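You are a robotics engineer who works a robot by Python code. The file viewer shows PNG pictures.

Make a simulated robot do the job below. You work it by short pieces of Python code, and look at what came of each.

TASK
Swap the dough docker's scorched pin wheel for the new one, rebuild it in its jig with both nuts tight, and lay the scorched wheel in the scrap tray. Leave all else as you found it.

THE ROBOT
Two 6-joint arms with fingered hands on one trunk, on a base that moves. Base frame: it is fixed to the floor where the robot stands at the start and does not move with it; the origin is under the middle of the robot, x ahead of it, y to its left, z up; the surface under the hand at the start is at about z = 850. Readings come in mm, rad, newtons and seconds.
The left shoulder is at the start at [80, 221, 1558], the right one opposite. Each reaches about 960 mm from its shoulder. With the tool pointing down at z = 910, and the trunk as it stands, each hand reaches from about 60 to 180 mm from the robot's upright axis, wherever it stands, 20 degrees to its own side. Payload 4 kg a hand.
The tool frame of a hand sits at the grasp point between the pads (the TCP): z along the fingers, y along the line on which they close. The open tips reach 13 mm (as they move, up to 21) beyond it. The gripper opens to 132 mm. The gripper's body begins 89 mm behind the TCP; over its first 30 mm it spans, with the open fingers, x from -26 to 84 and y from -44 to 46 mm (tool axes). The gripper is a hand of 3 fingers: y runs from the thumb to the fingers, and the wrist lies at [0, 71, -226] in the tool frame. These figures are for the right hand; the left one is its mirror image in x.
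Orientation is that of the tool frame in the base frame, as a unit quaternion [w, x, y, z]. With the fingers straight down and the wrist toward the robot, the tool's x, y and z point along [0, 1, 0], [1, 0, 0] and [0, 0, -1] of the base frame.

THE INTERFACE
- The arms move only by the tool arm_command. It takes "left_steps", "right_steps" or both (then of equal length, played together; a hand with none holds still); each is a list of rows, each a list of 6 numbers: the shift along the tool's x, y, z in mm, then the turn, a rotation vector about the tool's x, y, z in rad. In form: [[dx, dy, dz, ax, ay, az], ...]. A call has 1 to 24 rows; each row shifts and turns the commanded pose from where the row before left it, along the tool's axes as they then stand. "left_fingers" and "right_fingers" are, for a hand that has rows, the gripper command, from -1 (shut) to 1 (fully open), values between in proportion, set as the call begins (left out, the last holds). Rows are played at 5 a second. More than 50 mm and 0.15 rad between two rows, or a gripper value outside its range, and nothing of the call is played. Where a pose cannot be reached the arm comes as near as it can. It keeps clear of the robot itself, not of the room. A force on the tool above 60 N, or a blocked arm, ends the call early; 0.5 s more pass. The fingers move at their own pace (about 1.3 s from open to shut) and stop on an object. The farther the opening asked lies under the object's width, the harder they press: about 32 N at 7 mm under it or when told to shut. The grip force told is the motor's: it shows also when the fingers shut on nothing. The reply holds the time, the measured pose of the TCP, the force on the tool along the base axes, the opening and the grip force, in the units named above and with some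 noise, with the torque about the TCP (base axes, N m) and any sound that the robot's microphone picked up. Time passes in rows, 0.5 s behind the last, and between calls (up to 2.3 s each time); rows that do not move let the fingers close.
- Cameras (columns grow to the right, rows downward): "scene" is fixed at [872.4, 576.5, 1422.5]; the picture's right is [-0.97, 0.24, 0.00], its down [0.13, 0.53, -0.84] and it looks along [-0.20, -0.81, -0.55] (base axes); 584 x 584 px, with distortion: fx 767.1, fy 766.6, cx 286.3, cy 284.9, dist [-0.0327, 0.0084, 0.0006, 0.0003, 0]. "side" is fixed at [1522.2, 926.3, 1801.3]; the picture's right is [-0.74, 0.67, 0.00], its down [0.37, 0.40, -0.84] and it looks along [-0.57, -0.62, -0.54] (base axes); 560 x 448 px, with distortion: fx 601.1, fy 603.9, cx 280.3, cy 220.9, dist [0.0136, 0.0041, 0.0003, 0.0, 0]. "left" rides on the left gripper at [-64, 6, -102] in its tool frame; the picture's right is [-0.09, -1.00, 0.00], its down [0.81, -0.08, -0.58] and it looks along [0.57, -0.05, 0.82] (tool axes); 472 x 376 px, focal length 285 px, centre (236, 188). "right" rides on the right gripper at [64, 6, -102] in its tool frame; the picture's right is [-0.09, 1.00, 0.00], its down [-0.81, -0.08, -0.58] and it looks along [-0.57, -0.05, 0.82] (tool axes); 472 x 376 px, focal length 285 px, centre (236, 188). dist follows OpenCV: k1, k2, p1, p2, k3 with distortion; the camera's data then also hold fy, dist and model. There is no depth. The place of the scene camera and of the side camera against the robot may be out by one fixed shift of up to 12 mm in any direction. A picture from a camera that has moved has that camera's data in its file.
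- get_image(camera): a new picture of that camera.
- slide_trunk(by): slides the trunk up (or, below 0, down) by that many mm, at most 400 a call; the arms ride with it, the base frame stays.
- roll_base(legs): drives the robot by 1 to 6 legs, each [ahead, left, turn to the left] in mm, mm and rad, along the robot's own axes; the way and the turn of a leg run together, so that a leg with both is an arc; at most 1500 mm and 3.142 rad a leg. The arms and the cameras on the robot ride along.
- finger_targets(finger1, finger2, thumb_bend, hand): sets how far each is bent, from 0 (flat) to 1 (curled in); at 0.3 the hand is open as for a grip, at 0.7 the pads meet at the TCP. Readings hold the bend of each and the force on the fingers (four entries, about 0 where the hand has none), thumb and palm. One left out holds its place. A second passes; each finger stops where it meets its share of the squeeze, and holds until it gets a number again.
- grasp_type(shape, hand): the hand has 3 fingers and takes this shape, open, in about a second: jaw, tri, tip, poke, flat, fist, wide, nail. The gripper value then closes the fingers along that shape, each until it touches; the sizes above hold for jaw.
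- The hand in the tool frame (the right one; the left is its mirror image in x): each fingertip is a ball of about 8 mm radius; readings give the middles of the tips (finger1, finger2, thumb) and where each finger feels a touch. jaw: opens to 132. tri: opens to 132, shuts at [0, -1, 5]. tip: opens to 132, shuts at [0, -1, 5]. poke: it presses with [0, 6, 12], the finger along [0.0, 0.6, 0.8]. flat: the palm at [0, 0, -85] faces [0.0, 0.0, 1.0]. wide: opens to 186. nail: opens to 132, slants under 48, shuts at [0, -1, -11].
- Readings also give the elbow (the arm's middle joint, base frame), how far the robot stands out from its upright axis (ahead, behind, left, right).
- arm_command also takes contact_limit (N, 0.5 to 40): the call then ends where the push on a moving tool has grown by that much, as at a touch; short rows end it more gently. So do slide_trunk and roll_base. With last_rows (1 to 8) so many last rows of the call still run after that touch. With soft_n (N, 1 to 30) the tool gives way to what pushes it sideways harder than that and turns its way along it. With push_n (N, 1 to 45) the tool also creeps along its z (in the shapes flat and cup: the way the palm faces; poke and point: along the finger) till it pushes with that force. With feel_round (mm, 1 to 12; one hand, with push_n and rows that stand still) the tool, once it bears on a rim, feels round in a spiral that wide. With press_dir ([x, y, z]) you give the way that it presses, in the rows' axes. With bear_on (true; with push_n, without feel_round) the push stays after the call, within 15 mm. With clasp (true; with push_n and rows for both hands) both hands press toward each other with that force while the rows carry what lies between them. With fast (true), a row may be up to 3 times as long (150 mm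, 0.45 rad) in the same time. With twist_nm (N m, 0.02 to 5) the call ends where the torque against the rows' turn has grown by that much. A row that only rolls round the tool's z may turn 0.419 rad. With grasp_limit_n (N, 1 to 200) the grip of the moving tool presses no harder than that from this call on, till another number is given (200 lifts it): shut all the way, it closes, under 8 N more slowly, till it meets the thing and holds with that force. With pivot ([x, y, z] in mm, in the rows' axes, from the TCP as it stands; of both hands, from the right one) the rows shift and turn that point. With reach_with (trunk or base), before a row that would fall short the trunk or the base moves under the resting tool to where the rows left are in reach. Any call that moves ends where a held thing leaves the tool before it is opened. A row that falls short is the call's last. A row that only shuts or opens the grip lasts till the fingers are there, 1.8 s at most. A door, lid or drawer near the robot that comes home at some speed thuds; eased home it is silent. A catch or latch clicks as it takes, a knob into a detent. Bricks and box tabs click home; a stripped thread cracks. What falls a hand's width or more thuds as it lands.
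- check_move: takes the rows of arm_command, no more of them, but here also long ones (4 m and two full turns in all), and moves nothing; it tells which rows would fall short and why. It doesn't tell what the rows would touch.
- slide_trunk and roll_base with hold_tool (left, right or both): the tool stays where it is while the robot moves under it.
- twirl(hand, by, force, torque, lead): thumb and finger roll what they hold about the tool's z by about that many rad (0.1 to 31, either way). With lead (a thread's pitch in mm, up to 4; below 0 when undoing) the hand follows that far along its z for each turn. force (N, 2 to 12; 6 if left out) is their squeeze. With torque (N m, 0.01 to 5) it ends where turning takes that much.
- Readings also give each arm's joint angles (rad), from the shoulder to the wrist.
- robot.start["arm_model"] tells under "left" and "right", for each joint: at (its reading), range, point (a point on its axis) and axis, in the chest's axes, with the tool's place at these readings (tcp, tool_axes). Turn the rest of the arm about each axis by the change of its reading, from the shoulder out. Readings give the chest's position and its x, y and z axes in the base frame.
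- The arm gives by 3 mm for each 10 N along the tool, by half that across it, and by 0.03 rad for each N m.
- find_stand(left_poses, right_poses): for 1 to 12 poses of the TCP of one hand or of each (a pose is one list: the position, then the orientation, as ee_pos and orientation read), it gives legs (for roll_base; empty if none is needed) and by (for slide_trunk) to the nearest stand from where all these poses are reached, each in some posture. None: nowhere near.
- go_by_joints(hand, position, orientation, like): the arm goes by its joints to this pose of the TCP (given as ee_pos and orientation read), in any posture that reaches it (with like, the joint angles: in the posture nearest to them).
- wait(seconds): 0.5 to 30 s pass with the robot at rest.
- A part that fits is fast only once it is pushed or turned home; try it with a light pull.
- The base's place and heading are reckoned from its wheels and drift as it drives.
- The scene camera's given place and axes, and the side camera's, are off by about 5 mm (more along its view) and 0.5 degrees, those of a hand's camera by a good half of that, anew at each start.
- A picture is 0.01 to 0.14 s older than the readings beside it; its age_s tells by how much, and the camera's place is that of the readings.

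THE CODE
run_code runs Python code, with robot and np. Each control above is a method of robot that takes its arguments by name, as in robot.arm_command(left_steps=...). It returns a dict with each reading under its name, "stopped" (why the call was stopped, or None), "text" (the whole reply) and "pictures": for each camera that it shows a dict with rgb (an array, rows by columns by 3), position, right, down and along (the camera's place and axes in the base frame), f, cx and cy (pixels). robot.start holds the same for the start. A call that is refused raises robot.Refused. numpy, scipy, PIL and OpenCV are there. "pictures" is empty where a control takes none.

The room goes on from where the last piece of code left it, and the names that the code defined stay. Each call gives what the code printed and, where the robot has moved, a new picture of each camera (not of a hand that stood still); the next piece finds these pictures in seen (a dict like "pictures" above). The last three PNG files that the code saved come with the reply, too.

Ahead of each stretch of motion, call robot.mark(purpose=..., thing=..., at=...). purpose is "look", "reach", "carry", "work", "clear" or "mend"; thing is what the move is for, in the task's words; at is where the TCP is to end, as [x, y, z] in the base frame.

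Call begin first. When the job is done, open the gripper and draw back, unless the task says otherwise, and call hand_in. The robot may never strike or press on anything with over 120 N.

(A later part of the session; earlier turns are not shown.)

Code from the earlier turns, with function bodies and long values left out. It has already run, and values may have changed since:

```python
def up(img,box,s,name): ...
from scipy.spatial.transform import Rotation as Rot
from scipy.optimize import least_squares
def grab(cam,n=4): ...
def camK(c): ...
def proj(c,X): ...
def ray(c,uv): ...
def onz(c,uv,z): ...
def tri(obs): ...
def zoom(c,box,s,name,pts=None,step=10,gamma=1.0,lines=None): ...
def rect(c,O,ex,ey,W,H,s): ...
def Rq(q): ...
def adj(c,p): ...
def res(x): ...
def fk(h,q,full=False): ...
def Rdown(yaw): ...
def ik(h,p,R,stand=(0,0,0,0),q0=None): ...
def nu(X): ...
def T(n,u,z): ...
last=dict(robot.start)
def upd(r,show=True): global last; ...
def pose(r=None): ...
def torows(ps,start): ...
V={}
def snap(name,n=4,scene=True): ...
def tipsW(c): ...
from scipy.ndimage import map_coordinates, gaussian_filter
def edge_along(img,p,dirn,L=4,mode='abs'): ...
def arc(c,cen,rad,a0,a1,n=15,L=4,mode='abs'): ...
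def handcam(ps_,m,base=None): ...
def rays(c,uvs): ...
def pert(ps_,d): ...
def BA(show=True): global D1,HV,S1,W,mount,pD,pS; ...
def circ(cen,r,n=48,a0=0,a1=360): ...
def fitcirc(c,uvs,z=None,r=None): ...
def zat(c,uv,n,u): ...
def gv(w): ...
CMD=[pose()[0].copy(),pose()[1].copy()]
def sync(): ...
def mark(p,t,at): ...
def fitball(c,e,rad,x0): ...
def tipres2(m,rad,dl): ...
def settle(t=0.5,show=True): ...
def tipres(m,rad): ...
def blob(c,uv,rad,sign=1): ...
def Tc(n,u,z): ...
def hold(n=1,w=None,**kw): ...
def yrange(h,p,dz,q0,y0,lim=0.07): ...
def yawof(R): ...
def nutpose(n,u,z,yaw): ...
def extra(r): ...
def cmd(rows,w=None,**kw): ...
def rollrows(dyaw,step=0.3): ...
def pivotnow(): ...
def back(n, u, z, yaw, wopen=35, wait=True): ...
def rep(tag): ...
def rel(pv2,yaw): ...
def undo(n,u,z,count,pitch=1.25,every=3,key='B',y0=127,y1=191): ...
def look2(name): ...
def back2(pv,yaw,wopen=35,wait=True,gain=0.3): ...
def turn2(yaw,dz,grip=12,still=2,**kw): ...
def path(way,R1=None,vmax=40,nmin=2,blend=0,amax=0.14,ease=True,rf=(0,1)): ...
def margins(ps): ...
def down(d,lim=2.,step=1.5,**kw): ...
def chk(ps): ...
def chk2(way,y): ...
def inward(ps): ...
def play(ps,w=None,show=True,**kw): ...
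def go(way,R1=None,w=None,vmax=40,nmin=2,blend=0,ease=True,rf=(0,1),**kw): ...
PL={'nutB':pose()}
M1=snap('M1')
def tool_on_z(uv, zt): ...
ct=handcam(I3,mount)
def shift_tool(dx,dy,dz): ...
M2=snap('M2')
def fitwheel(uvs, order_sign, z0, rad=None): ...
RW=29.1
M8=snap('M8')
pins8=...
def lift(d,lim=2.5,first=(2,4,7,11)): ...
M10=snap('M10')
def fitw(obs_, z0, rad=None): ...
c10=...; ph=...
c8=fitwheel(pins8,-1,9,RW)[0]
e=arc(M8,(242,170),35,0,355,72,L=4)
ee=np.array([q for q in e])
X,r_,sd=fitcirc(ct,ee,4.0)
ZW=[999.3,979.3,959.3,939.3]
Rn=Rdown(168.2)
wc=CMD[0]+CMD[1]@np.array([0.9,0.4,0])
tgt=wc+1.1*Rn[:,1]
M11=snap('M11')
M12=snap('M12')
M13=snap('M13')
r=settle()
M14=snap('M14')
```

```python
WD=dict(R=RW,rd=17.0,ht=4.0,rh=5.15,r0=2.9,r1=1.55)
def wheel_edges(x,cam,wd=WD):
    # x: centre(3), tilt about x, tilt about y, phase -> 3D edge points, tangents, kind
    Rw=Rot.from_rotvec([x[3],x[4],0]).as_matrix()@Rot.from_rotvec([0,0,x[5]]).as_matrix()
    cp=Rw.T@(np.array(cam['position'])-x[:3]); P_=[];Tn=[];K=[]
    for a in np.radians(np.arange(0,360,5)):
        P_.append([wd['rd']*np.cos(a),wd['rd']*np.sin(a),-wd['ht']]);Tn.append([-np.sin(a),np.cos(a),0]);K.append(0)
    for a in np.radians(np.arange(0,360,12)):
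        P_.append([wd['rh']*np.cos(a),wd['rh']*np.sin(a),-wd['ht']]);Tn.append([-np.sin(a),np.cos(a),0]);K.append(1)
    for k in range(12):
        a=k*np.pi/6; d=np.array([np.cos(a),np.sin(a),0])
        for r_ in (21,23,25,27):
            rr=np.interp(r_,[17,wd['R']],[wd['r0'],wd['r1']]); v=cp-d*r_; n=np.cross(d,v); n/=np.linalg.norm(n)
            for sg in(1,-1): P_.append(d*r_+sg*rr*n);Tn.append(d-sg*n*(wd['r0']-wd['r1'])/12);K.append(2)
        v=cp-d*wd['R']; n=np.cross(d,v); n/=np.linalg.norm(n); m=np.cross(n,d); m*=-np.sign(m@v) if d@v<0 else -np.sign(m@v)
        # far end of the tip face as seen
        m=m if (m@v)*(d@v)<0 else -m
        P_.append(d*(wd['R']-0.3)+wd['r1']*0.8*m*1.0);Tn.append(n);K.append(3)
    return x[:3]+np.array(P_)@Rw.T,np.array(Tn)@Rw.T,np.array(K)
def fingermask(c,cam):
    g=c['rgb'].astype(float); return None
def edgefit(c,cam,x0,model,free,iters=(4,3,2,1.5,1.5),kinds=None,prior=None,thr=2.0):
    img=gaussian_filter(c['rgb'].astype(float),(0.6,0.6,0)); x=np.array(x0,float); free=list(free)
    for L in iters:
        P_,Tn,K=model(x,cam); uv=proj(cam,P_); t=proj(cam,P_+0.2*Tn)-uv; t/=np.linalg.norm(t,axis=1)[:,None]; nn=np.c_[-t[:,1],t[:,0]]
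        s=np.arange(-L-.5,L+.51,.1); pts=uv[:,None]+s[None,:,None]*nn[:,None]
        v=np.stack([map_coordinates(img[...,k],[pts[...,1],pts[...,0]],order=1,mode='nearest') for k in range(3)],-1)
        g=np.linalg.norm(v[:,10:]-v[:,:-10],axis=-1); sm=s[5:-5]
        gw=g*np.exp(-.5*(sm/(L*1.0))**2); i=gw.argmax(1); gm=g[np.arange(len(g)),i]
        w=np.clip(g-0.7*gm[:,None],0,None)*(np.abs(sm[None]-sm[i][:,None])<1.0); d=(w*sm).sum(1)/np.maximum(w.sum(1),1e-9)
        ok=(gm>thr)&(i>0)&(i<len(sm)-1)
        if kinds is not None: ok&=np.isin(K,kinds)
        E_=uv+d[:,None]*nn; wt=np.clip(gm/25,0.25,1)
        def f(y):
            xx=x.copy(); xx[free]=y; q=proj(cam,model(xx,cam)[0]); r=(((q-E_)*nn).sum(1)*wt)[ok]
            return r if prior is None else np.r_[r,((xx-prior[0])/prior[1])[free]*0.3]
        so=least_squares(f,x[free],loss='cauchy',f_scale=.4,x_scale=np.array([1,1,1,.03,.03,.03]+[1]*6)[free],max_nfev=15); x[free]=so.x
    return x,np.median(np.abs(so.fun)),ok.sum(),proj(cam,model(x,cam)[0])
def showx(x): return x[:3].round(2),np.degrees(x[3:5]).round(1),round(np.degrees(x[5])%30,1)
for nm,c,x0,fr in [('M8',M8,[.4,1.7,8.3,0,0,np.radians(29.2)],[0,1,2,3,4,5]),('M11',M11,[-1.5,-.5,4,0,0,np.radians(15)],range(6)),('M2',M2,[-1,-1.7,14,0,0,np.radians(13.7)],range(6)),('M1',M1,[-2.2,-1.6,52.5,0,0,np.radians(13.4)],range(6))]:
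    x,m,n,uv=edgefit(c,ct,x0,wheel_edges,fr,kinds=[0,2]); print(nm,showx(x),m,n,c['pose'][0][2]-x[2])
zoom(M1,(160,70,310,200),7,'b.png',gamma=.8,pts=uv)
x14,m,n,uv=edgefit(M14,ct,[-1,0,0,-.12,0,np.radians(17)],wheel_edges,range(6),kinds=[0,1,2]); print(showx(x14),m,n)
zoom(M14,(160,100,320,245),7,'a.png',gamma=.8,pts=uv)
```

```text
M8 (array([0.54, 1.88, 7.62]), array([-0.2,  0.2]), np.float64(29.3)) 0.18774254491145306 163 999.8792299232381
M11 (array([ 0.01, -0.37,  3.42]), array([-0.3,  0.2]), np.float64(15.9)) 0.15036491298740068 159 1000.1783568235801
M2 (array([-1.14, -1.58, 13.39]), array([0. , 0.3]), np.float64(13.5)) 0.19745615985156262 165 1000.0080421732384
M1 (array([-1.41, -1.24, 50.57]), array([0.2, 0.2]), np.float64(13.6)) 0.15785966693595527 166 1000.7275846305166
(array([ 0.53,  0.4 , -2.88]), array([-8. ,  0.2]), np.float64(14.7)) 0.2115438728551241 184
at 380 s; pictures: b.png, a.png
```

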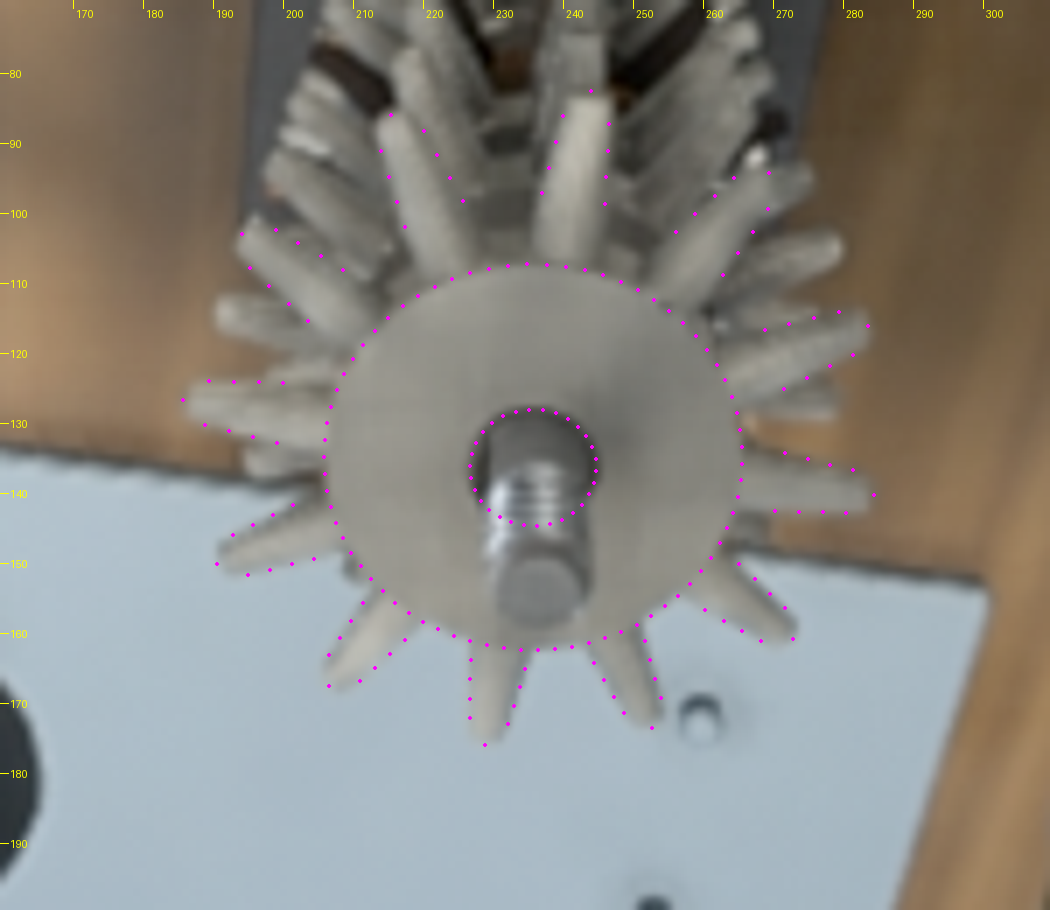

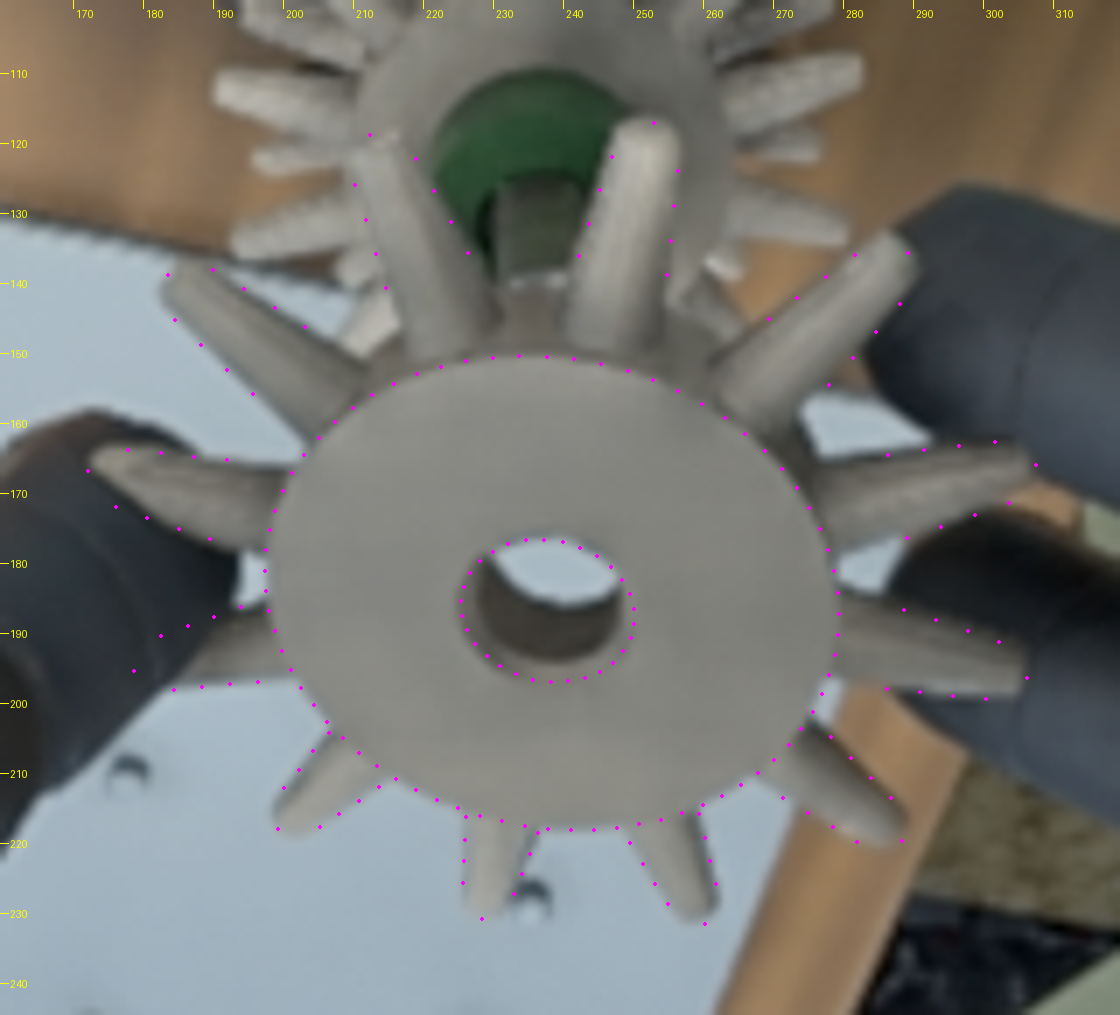

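```python
def masked(model,fn):
    def m(x,cam):
        P_,Tn,K=model(x,cam); uv=proj(cam,P_); K=K.copy(); K[~fn(uv)]=-1; return P_,Tn,K
    return m
x2,m,n,uv=edgefit(M14,ct,[-1,-.6,65.6,0,0,np.radians(15-(168.2-163.5)*-1)],masked(wheel_edges,lambda uv:(uv[:,1]<140)&~((np.abs(uv[:,0]-252)<8)&(uv[:,1]>114))&~((np.abs(uv[:,0]-216)<8)&(uv[:,1]>117))),[0,1,5],kinds=[0,2]); print(showx(x2),m,n)
zoom(M14,(170,60,300,170),8,'a.png',gamma=.8,pts=uv)
for c,nm,tp in ((M1,'M1',(236.3,154)),(M8,'M8',(242.3,203)),(M11,'M11',(238.5,211.5)),(M10,'M10',(240.3,174.3))):
    b,ax=blob(c,tp,5.5); zt=c['pose'][0][2]-1025.6; print(nm,b,ax,tool_on_z(b,zt))
print(tool_on_z((237,131),50), 'bolt B',[ (tool_on_z((271.5,33),z)) for z in (20,)])
```

```text
(array([-0.65, -0.54, 65.6 ]), array([0., 0.]), np.float64(18.5)) 0.17943078625134 102
M1 (236.6448211669922, 153.42332458496094) (8.081504821777344, 13.402421951293945) [-1.21 -0.68 25.7 ]
M8 (242.83071899414062, 202.4677276611328) (9.499974250793457, 13.356982231140137) [  1.03   1.78 -18.1 ]
M11 (239.83999633789062, 211.33348083496094) (8.671578407287598, 11.892244338989258) [  0.02   0.52 -22.  ]
M10 (241.4334259033203, 173.409423828125) (10.268290519714355, 10.829957962036133) [1.   1.57 2.7 ]
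[ 0.34 -0.29 50.  ] bolt B [array([52.34, 17.35, 20.  ])]
at 380 s; pictures: a.png
```

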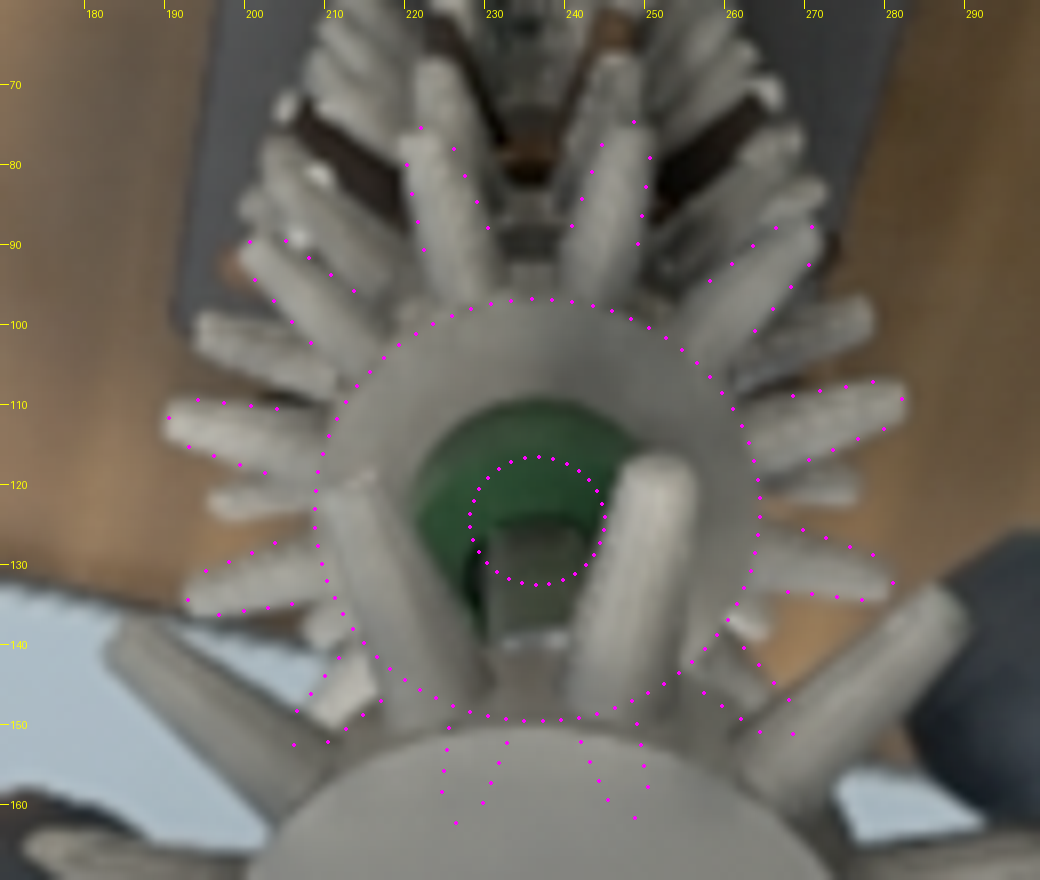

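```python
mark('mend','top pin wheel',T(1,2,1001))
b=shift_tool(-0.9,-1.0,0)
ps=[(b-[0,0,z],CMD[1].copy()) for z in (5,10,14,17,19,21,23,25,27,30,34,38,41,44)]
r=play(ps,contact_limit=1.8); print(r.get('right_touch'))
M15=snap('M15')
zoom(M15,(140,90,340,260),5,'a.png',gamma=.8); zoom(M15['S'],(255,240,395,345),8,'b.png',gamma=.8)
```

```text
t 383.6 nu [   1.31    3.53 1000.7 ] yaw 168.2 tilt [-0.3 -0.1] F [-0.3, 1.0, -0.1] T [-0.03, -0.02, 0.0] w 39.7 g 0.3 stop: None
   meas-cmd [-0.17  0.89 -0.8 ] tips [[12.0, 26.8, 5.2], [-11.5, 28.2, 5.0], [0.1, -28.0, 4.8]] ff [0.0, 0.3, 0.0, 0.0, 4.0, 0.0] chest z 1582.1
    ["right joints allow a turn about the tool's z of: [1.222, -0.524]"]
[None, [-8.4, 29.8, -4.4], [1.1, -26.4, 1.9]]
at 384 s; pictures: scene, right, side, a.png, b.png
```

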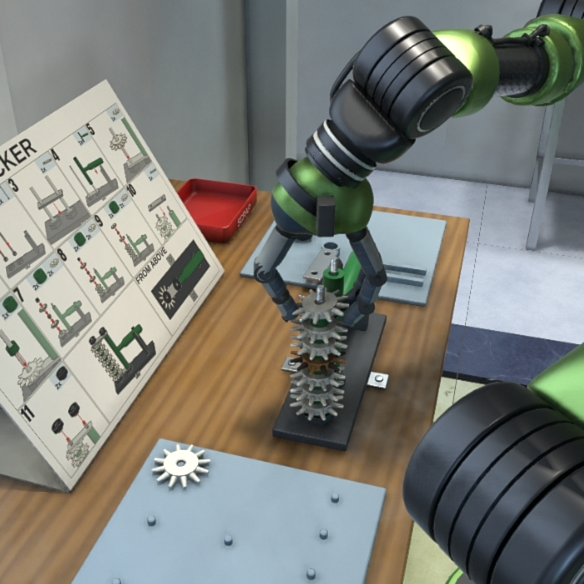

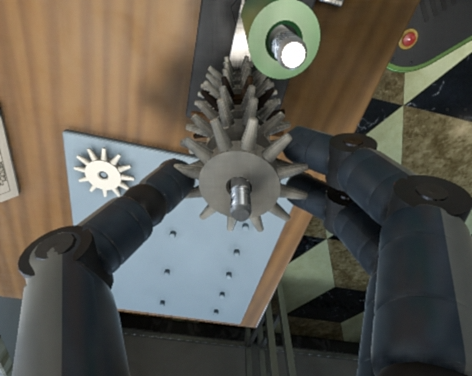

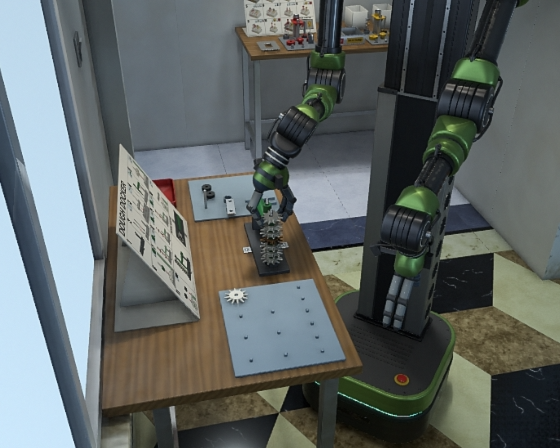

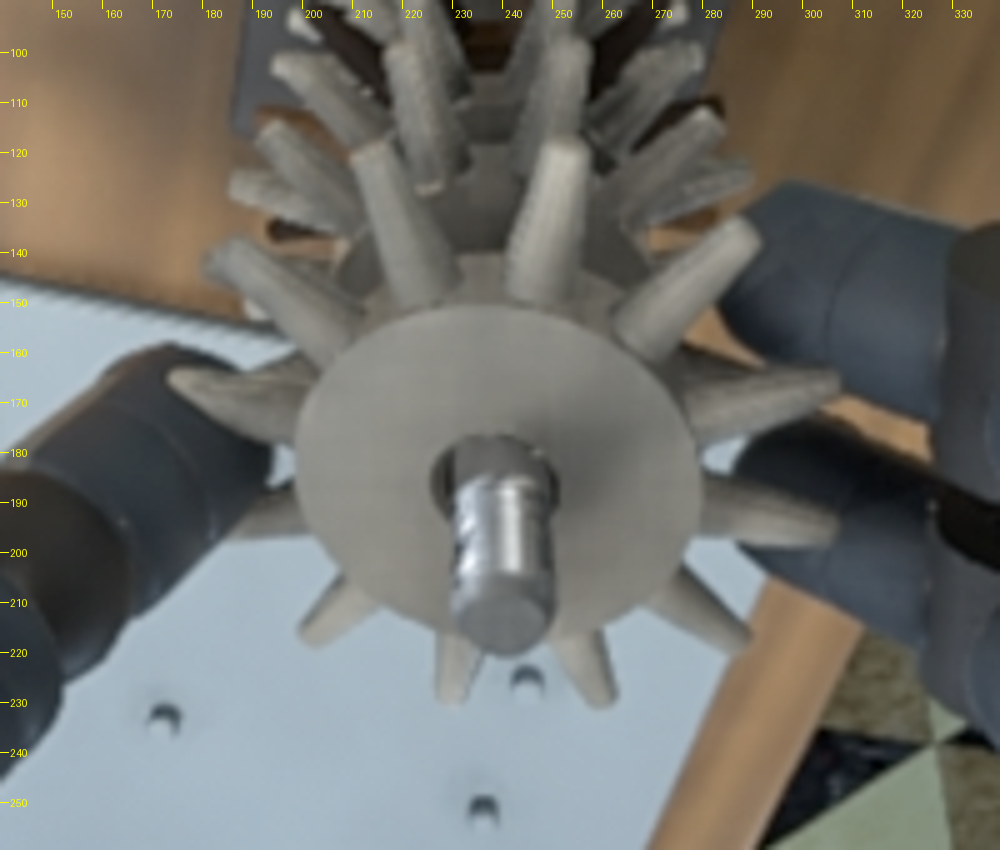

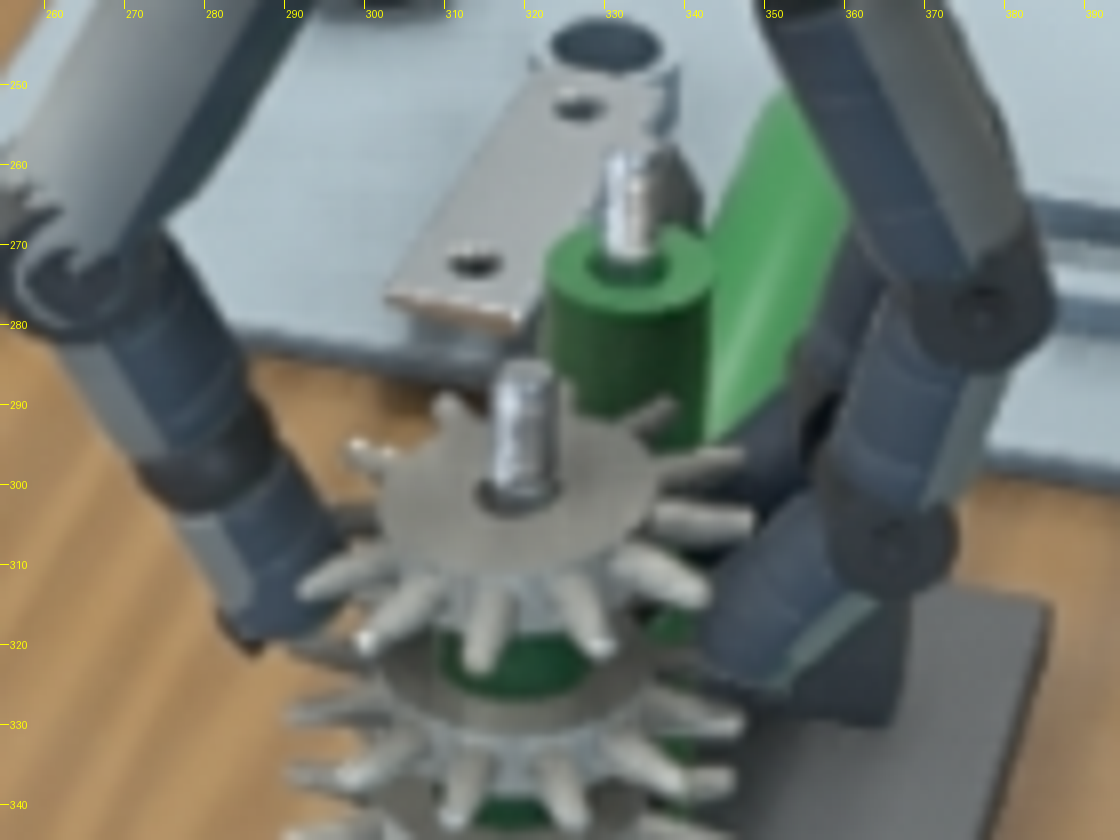

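```python
print(nu(CMD[0]), yawof(CMD[1]))
print(last['text'][:1500])
```

```text
[   1.49    2.64 1001.5 ] 168.20000000000002
time_s: 383.6
left_ee_pos: [673.7, 393.9, 966.5]
left_orientation: [0.0, 0.586, 0.81, -0.001]
left_ft_force: [0.1, 1.0, 0.4]
left_torque: [0.0, 0.01, -0.04]
left_width: 132.2
left_finger_force: 0.1
left_shape: jaw
left_bend: [0.3, 0.3, 0.3]
left_finger forces: [0.0, 0.0, 0.1, 0.0, 0.0, 0.0]
left_fingertips: [[-11.4, 73.7, 5.0], [11.8, 73.2, 5.5], [0.4, -75.3, 3.8]]
left_joint angles: [-0.002, 0.679, 0.0, 0.644, 0.0, -2.019, 0.002]
left_elbow: [433.1, 314.7, 1315.2]
right_ee_pos: [702.4, 2.4, 1000.7]
right_orientation: [-0.002, -0.631, 0.776, 0.002]
right_ft_force: [-0.3, 1.0, -0.1]
right_torque: [-0.03, -0.02, 0.0]
right_width: 39.7
right_finger_force: 0.3
right_shape: jaw
right_bend: [0.59, 0.58, 0.58]
right_finger forces: [0.0, 0.3, 0.0, 0.0, 4.0, 0.0]
right_fingertips: [[12.0, 26.8, 5.2], [-11.5, 28.2, 5.0], [0.1, -28.0, 4.8]]
right_touch: [-, [-8.4, 29.8, -4.4], [1.1, -26.4, 1.9]]
right_joint angles: [-0.253, -0.021, 0.0, 1.763, -0.492, -1.244, -2.325]
right_elbow: [342.3, -169.9, 1205.3]
right joints allow a turn about the tool's z of: [1.222, -0.524]
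trunk travel left (down, up): [-835.0, 5.0]
robot x, y, heading: [169.6, -2.9, 0.316]
stands out: [725.0, 290.0, 293.0, 308.0]
chest position: [176.0, -0.5, 1582.1]
chest axes: [[0.9501, 0.312, -0.0027], [-0.312, 0.9501, -0.0002], [0.0025, 0.001, 1.0]]
at 384 s; pictures: none, as the robot has not moved
```

```python
c=snap('R0')
zoom(c,(0,0,472,376),2,'a.png',step=40)
p=proj(c['S'],np.array([T(1,2,990)]))[0]; print(p)
zoom(c['S'],(int(p[0])-80,int(p[1])-90,int(p[0])+80,int(p[1])+110),5,'b.png',step=20)
print(WD,PL.keys(),list(V.keys()))
```

```text
[319.55 317.6 ]
{'R': 29.1, 'rd': 17.0, 'ht': 4.0, 'rh': 5.15, 'r0': 2.9, 'r1': 1.55} dict_keys(['nutB', 'nutA', 'plate_on', 'plate', 'W1_on']) ['H1', 'H2', 'H3', 'H3b', 'G1', 'G2', 'G3', 'G4', 'G5', 'G6', 'G7', 'G8', 'G9', 'K1', 'K2', 'K3', 'K4', 'K5', 'K6', 'G10', 'G11', 'G12', 'K7', 'K8', 'K9', 'K10', 'K11', 'K12', 'K13', 'K14', 'M1', 'M2', 'M3', 'M4', 'M5', 'M6', 'M7', 'M8', 'M9', 'M10', 'M11', 'M12', 'M13', 'M14', 'M15', 'R0']
at 384 s; pictures: a.png, b.png
```

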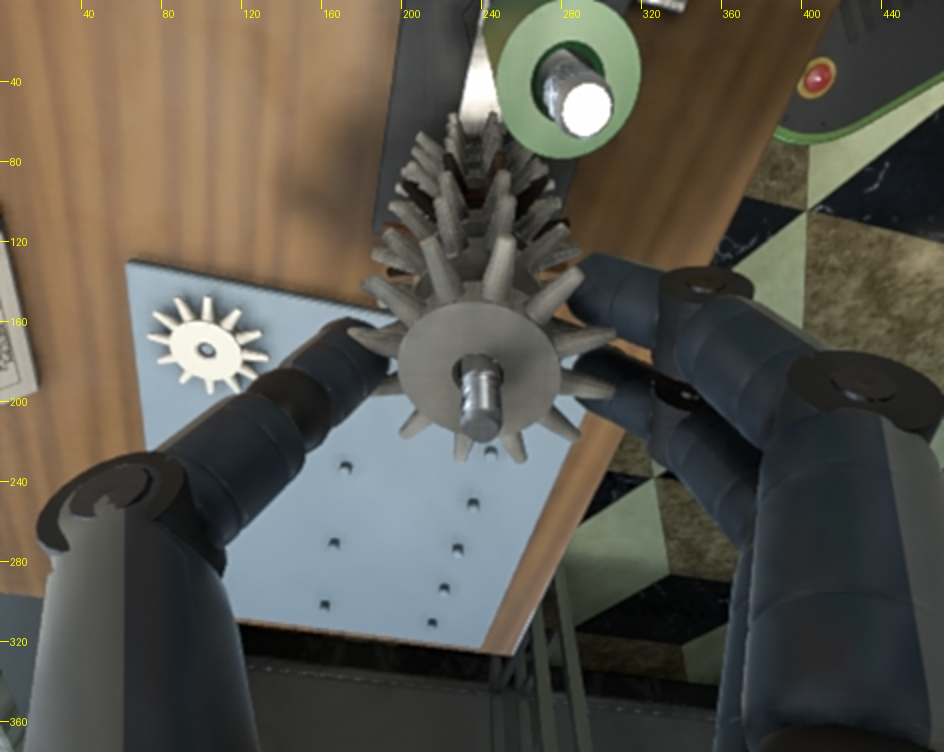

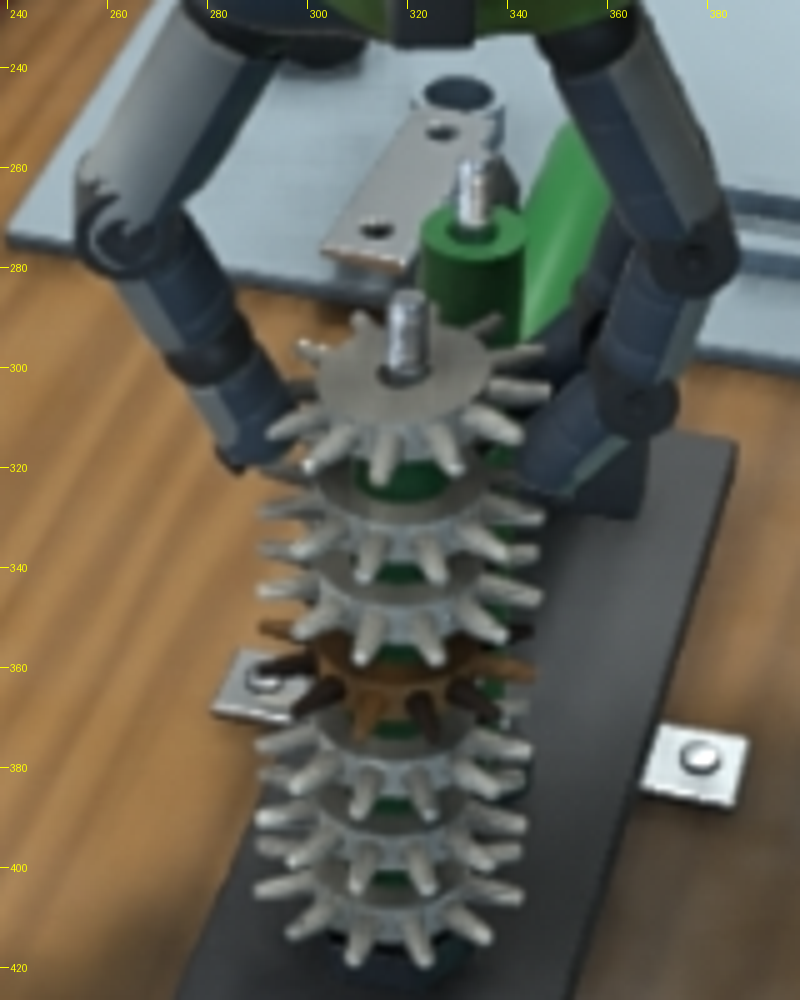

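```python
mark('mend','top pin wheel',CMD[0]-[0,0,4])
r=play([(CMD[0]-[0,0,z],CMD[1]) for z in (1.5,3,4)],contact_limit=4)
print(r['right_touch'])
r=hold(2,w=54)
settle()
c=snap('R1')
zoom(c,(120,80,360,280),4,'a.png',step=20)
zoom(c['S'],(240,230,400,430),5,'b.png',step=20)
```

```text
t 384.6 nu [  2.74   2.85 997.9 ] yaw 168.2 tilt [-0.1 -0.1] F [0.7, -0.5, 0.8] T [0.01, -0.04, -0.01] w 39.5 g 0.6 stop: None
   meas-cmd [1.25 0.21 0.4 ] tips [[12.0, 26.8, 5.2], [-11.5, 28.2, 5.0], [0.1, -28.0, 4.8]] ff [0.0, 0.1, 0.0, 0.1, 3.1, 0.0] chest z 1582.2
    ["right joints allow a turn about the tool's z of: [1.222, -0.524]"]
[None, None, [0.6, -26.9, 2.0]]
t 385.8 nu [  1.36   4.25 996.3 ] yaw 168.2 tilt [-0.3 -0.1] F [0.3, 0.2, -0.2] T [-0.01, 0.01, 0.01] w 54.4 g 0.0 stop: None
   meas-cmd [-0.13  1.61 -1.2 ] tips [[12.0, 33.7, 4.8], [-12.0, 35.0, 5.1], [0.4, -36.1, 4.0]] ff [0.0, 0.1, 0.1, 0.0, 0.1, 0.0] chest z 1582.1
    ["right joints allow a turn about the tool's z of: [1.222, -0.524]"]
t 386.4 nu [  1.31   4.33 996.3 ] yaw 168.2 tilt [-0.3 -0.1] F [-0.2, 0.0, 0.3] T [-0.03, -0.03, 0.01] w 54.4 g 0.0 stop: None
   meas-cmd [-0.18  1.7  -1.2 ] tips [[12.0, 33.7, 4.8], [-12.0, 35.0, 5.1], [0.4, -36.1, 4.0]] [0.54, 0.54, 0.53] ff [0.0, 0.0, 0.0, 0.0, 0.0, 0.1]
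at 386 s; pictures: scene, right, side, a.png, b.png
```

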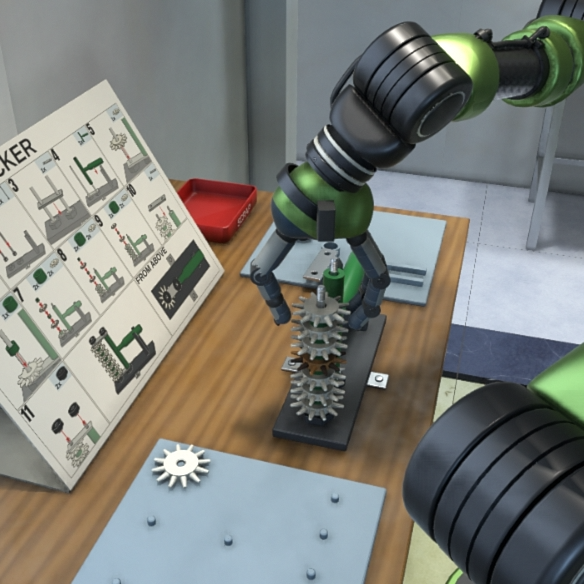

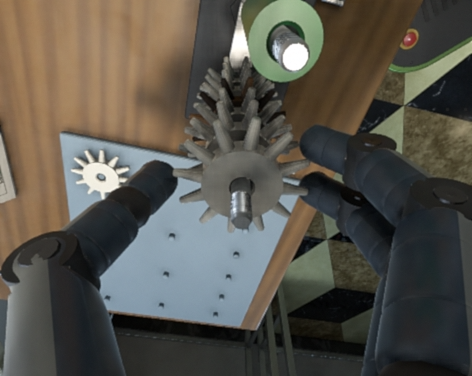

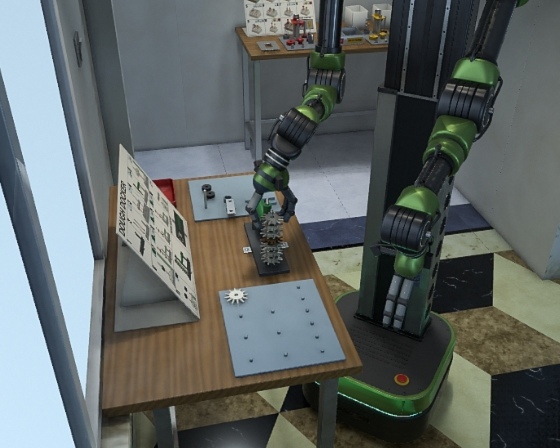

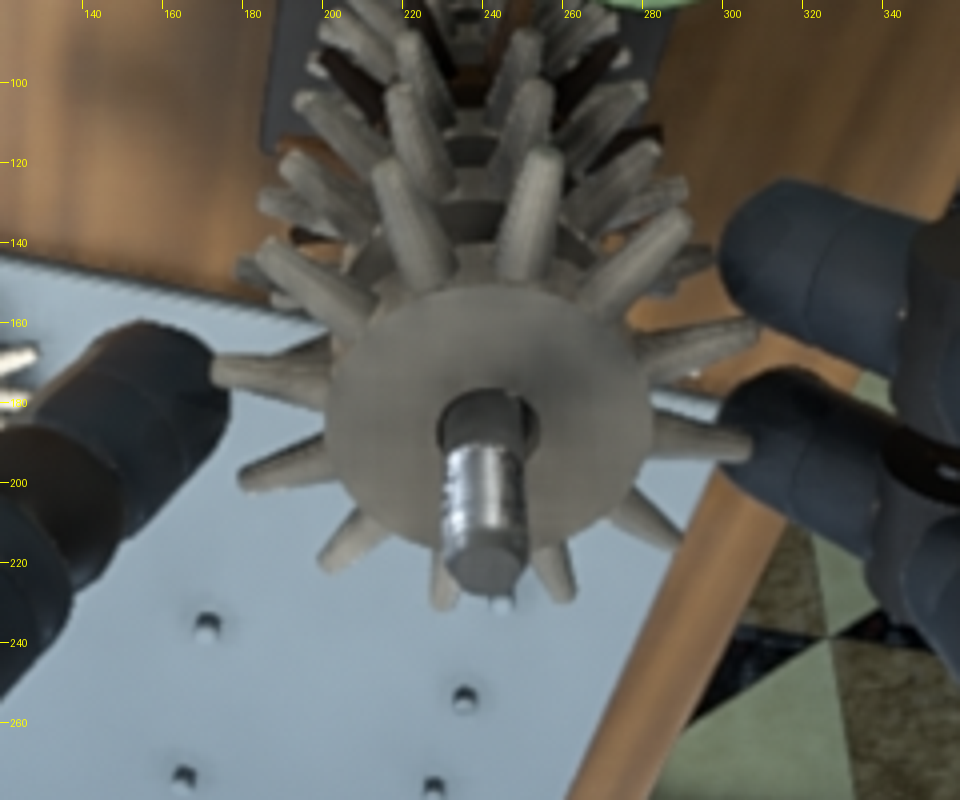

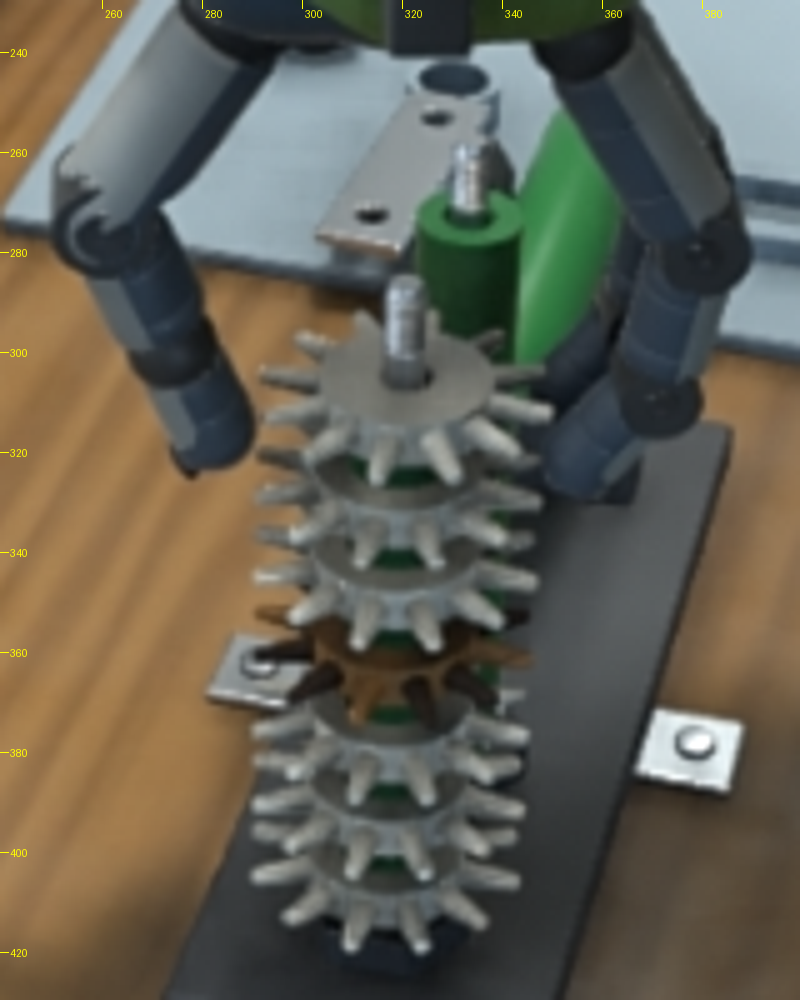

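```python
x,med,n,uv=edgefit(c,ct,[0,0,-4,0,0,np.radians(15)],wheel_edges,range(6),iters=(6,4,3,2,1.5),kinds=[0,2]); print(showx(x),med,n)
mark('reach','top pin wheel',CMD[0])
r=upd(robot.grasp_type(shape='nail',hand='right')); print(r['right_fingertips'],r['right_bend'])
r=hold(4,w=68)
settle()
c=snap('R2')
zoom(c,(60,40,420,320),2.6,'a.png',step=20,gamma=0.7)
zoom(c['S'],(230,220,410,400),5.5,'b.png',step=20,gamma=0.7)
x,med,n,uv=edgefit(c,ct,x,wheel_edges,range(6),iters=(6,4,3,2,1.5),kinds=[0,2]); print(showx(x),med,n)
```

```text
(array([ 0.52,  1.4 , -3.22]), array([0.1, 0.2]), np.float64(15.4)) 0.18879621563316323 161
t 387.2 nu [  1.31   4.33 996.3 ] yaw 168.2 tilt [-0.3 -0.1] F [0.3, 0.6, -0.2] T [0.03, 0.03, 0.04] w 131.4 g 0.1 stop: None
[[12.1, 72.7, 5.7], [-12.4, 71.4, 5.7], [-0.2, -73.7, 4.7]] [0.31, 0.31, 0.3]
t 389.4 nu [  1.31   4.33 996.3 ] yaw 168.2 tilt [-0.3 -0.1] F [-0.2, 0.0, 1.5] T [0.06, 0.03, -0.02] w 68.2 g 0.1 stop: None
   meas-cmd [-0.18  1.7  -1.2 ] tips [[12.4, 42.2, 2.2], [-11.7, 42.1, 2.4], [-0.6, -42.6, 1.6]] ff [0.1, 0.0, 0.0, 0.0, 0.1, 0.0] chest z 1582.1
    ["right joints allow a turn about the tool's z of: [1.222, -0.524]"]
t 390.0 nu [  1.31   4.33 996.3 ] yaw 168.2 tilt [-0.3 -0.1] F [-0.1, 0.2, 0.2] T [-0.02, -0.01, 0.01] w 68.2 g 0.0 stop: None
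   meas-cmd [-0.18  1.7  -1.2 ] tips [[12.4, 42.2, 2.2], [-11.7, 42.1, 2.4], [-0.6, -42.6, 1.6]] [0.5, 0.5, 0.48] ff [0.1, 0.0, 0.0, 0.1, 0.0, 0.0]
(array([ 0.52,  1.4 , -3.29]), array([0.1, 0.6]), np.float64(15.4)) 0.2023872160913581 163
at 390 s; pictures: scene, right, side, a.png, b.png
```

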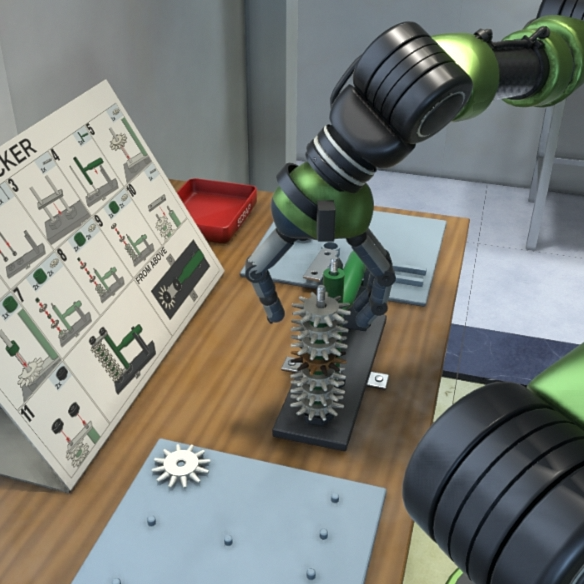

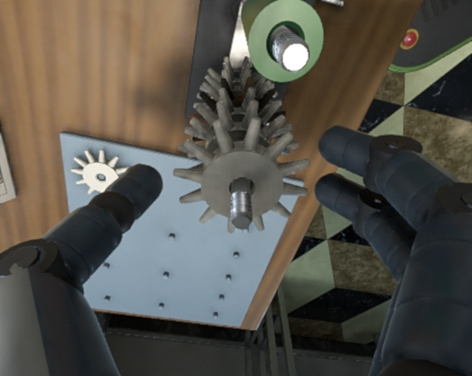

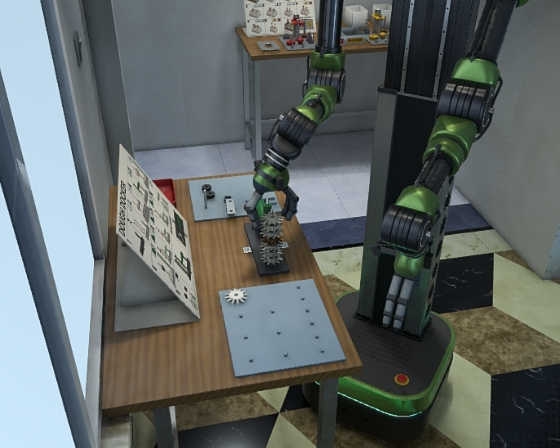

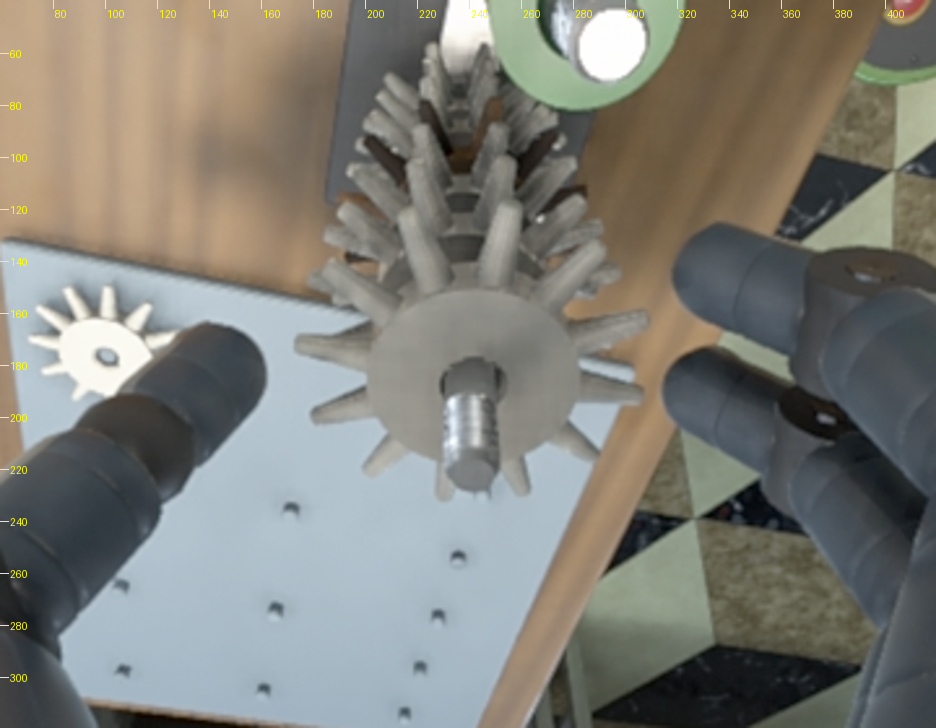

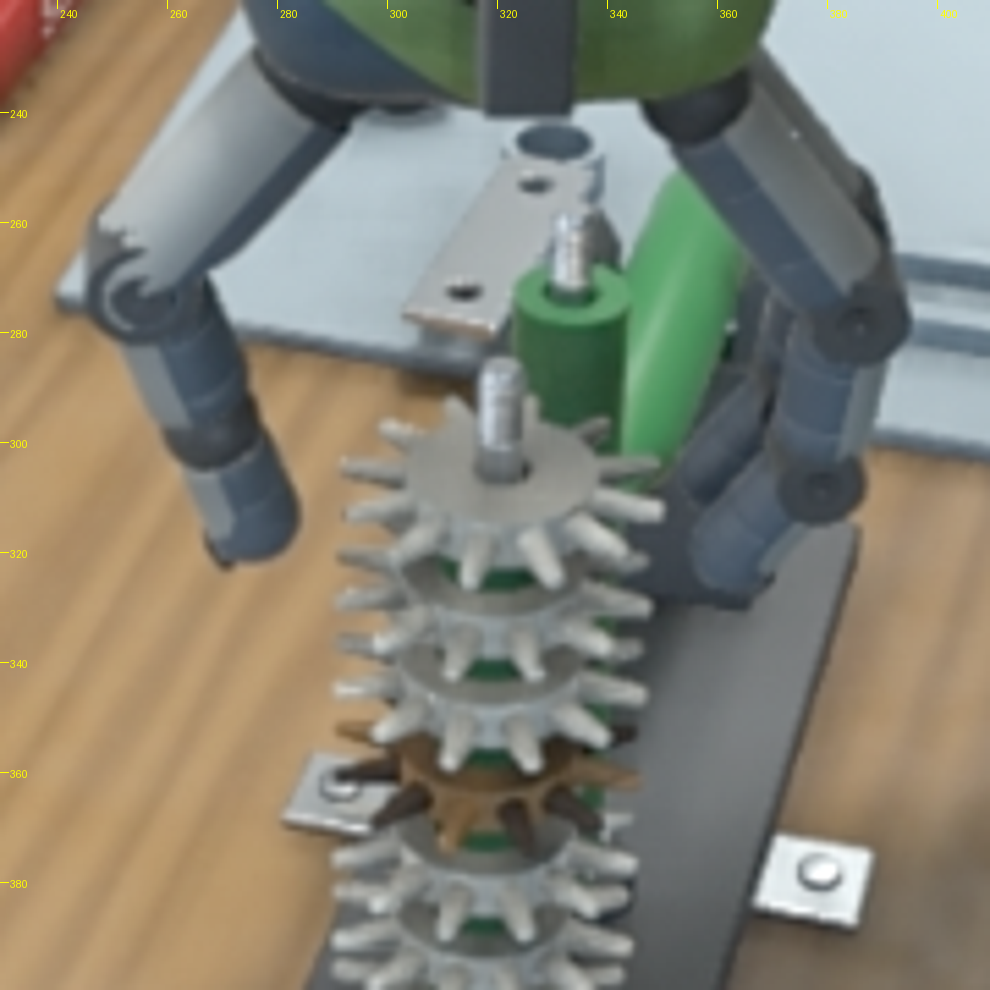

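```python
pw=CMD[0]+CMD[1]@np.array([x[0],x[1],0])
R1=Rdown(yawof(CMD[1])-15.4)
p1=pw-R1@np.array([0,1.9,0])
mark('reach','top pin wheel',p1)
r=go(p1,R1,w=57.5,nmin=3)
settle()
c=snap('R3')
x,med,n,uv=edgefit(c,ct,[0,1.9,-3.3,0,0,0],wheel_edges,range(6),iters=(6,4,3,2,1.5),kinds=[0,2]); print(showx(x),med,n)
zoom(c,(60,40,420,320),2.6,'a.png',step=20,gamma=0.7)
zoom(c['S'],(230,220,410,400),5.5,'b.png',step=20,gamma=0.7)
```

```text
t 391.1 nu [  2.64   3.03 996.6 ] yaw 153.0 tilt [-0.5  0.1] F [0.1, -0.5, 0.1] T [0.03, 0.02, -0.01] w 57.5 g 0.0 stop: None
   meas-cmd [ 0.43  1.23 -0.9 ] tips [[11.1, 36.0, -4.8], [-11.3, 35.7, -3.9], [0.1, -38.2, -4.2]] ff [0.0, 0.0, 0.1, 0.1, 0.0, 0.0] chest z 1582.1
    ["right joints allow a turn about the tool's z of: [1.047, -0.698]"]
t 391.6 nu [  2.75   2.63 997.  ] yaw 153.1 tilt [-0.3  0. ] F [0.6, -0.3, 0.3] T [0.0, -0.04, -0.04] w 57.5 g 0.1 stop: None
   meas-cmd [ 0.54  0.83 -0.5 ] tips [[11.1, 36.0, -4.8], [-11.3, 35.7, -3.9], [0.1, -38.2, -4.2]] [0.55, 0.55, 0.48] ff [0.0, 0.0, 0.0, 0.0, 0.1, 0.0]
(array([-0.54,  1.99, -3.22]), array([0.2, 0.7]), np.float64(0.0)) 0.1972825152498178 163
at 392 s; pictures: scene, right, side, a.png, b.png
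```

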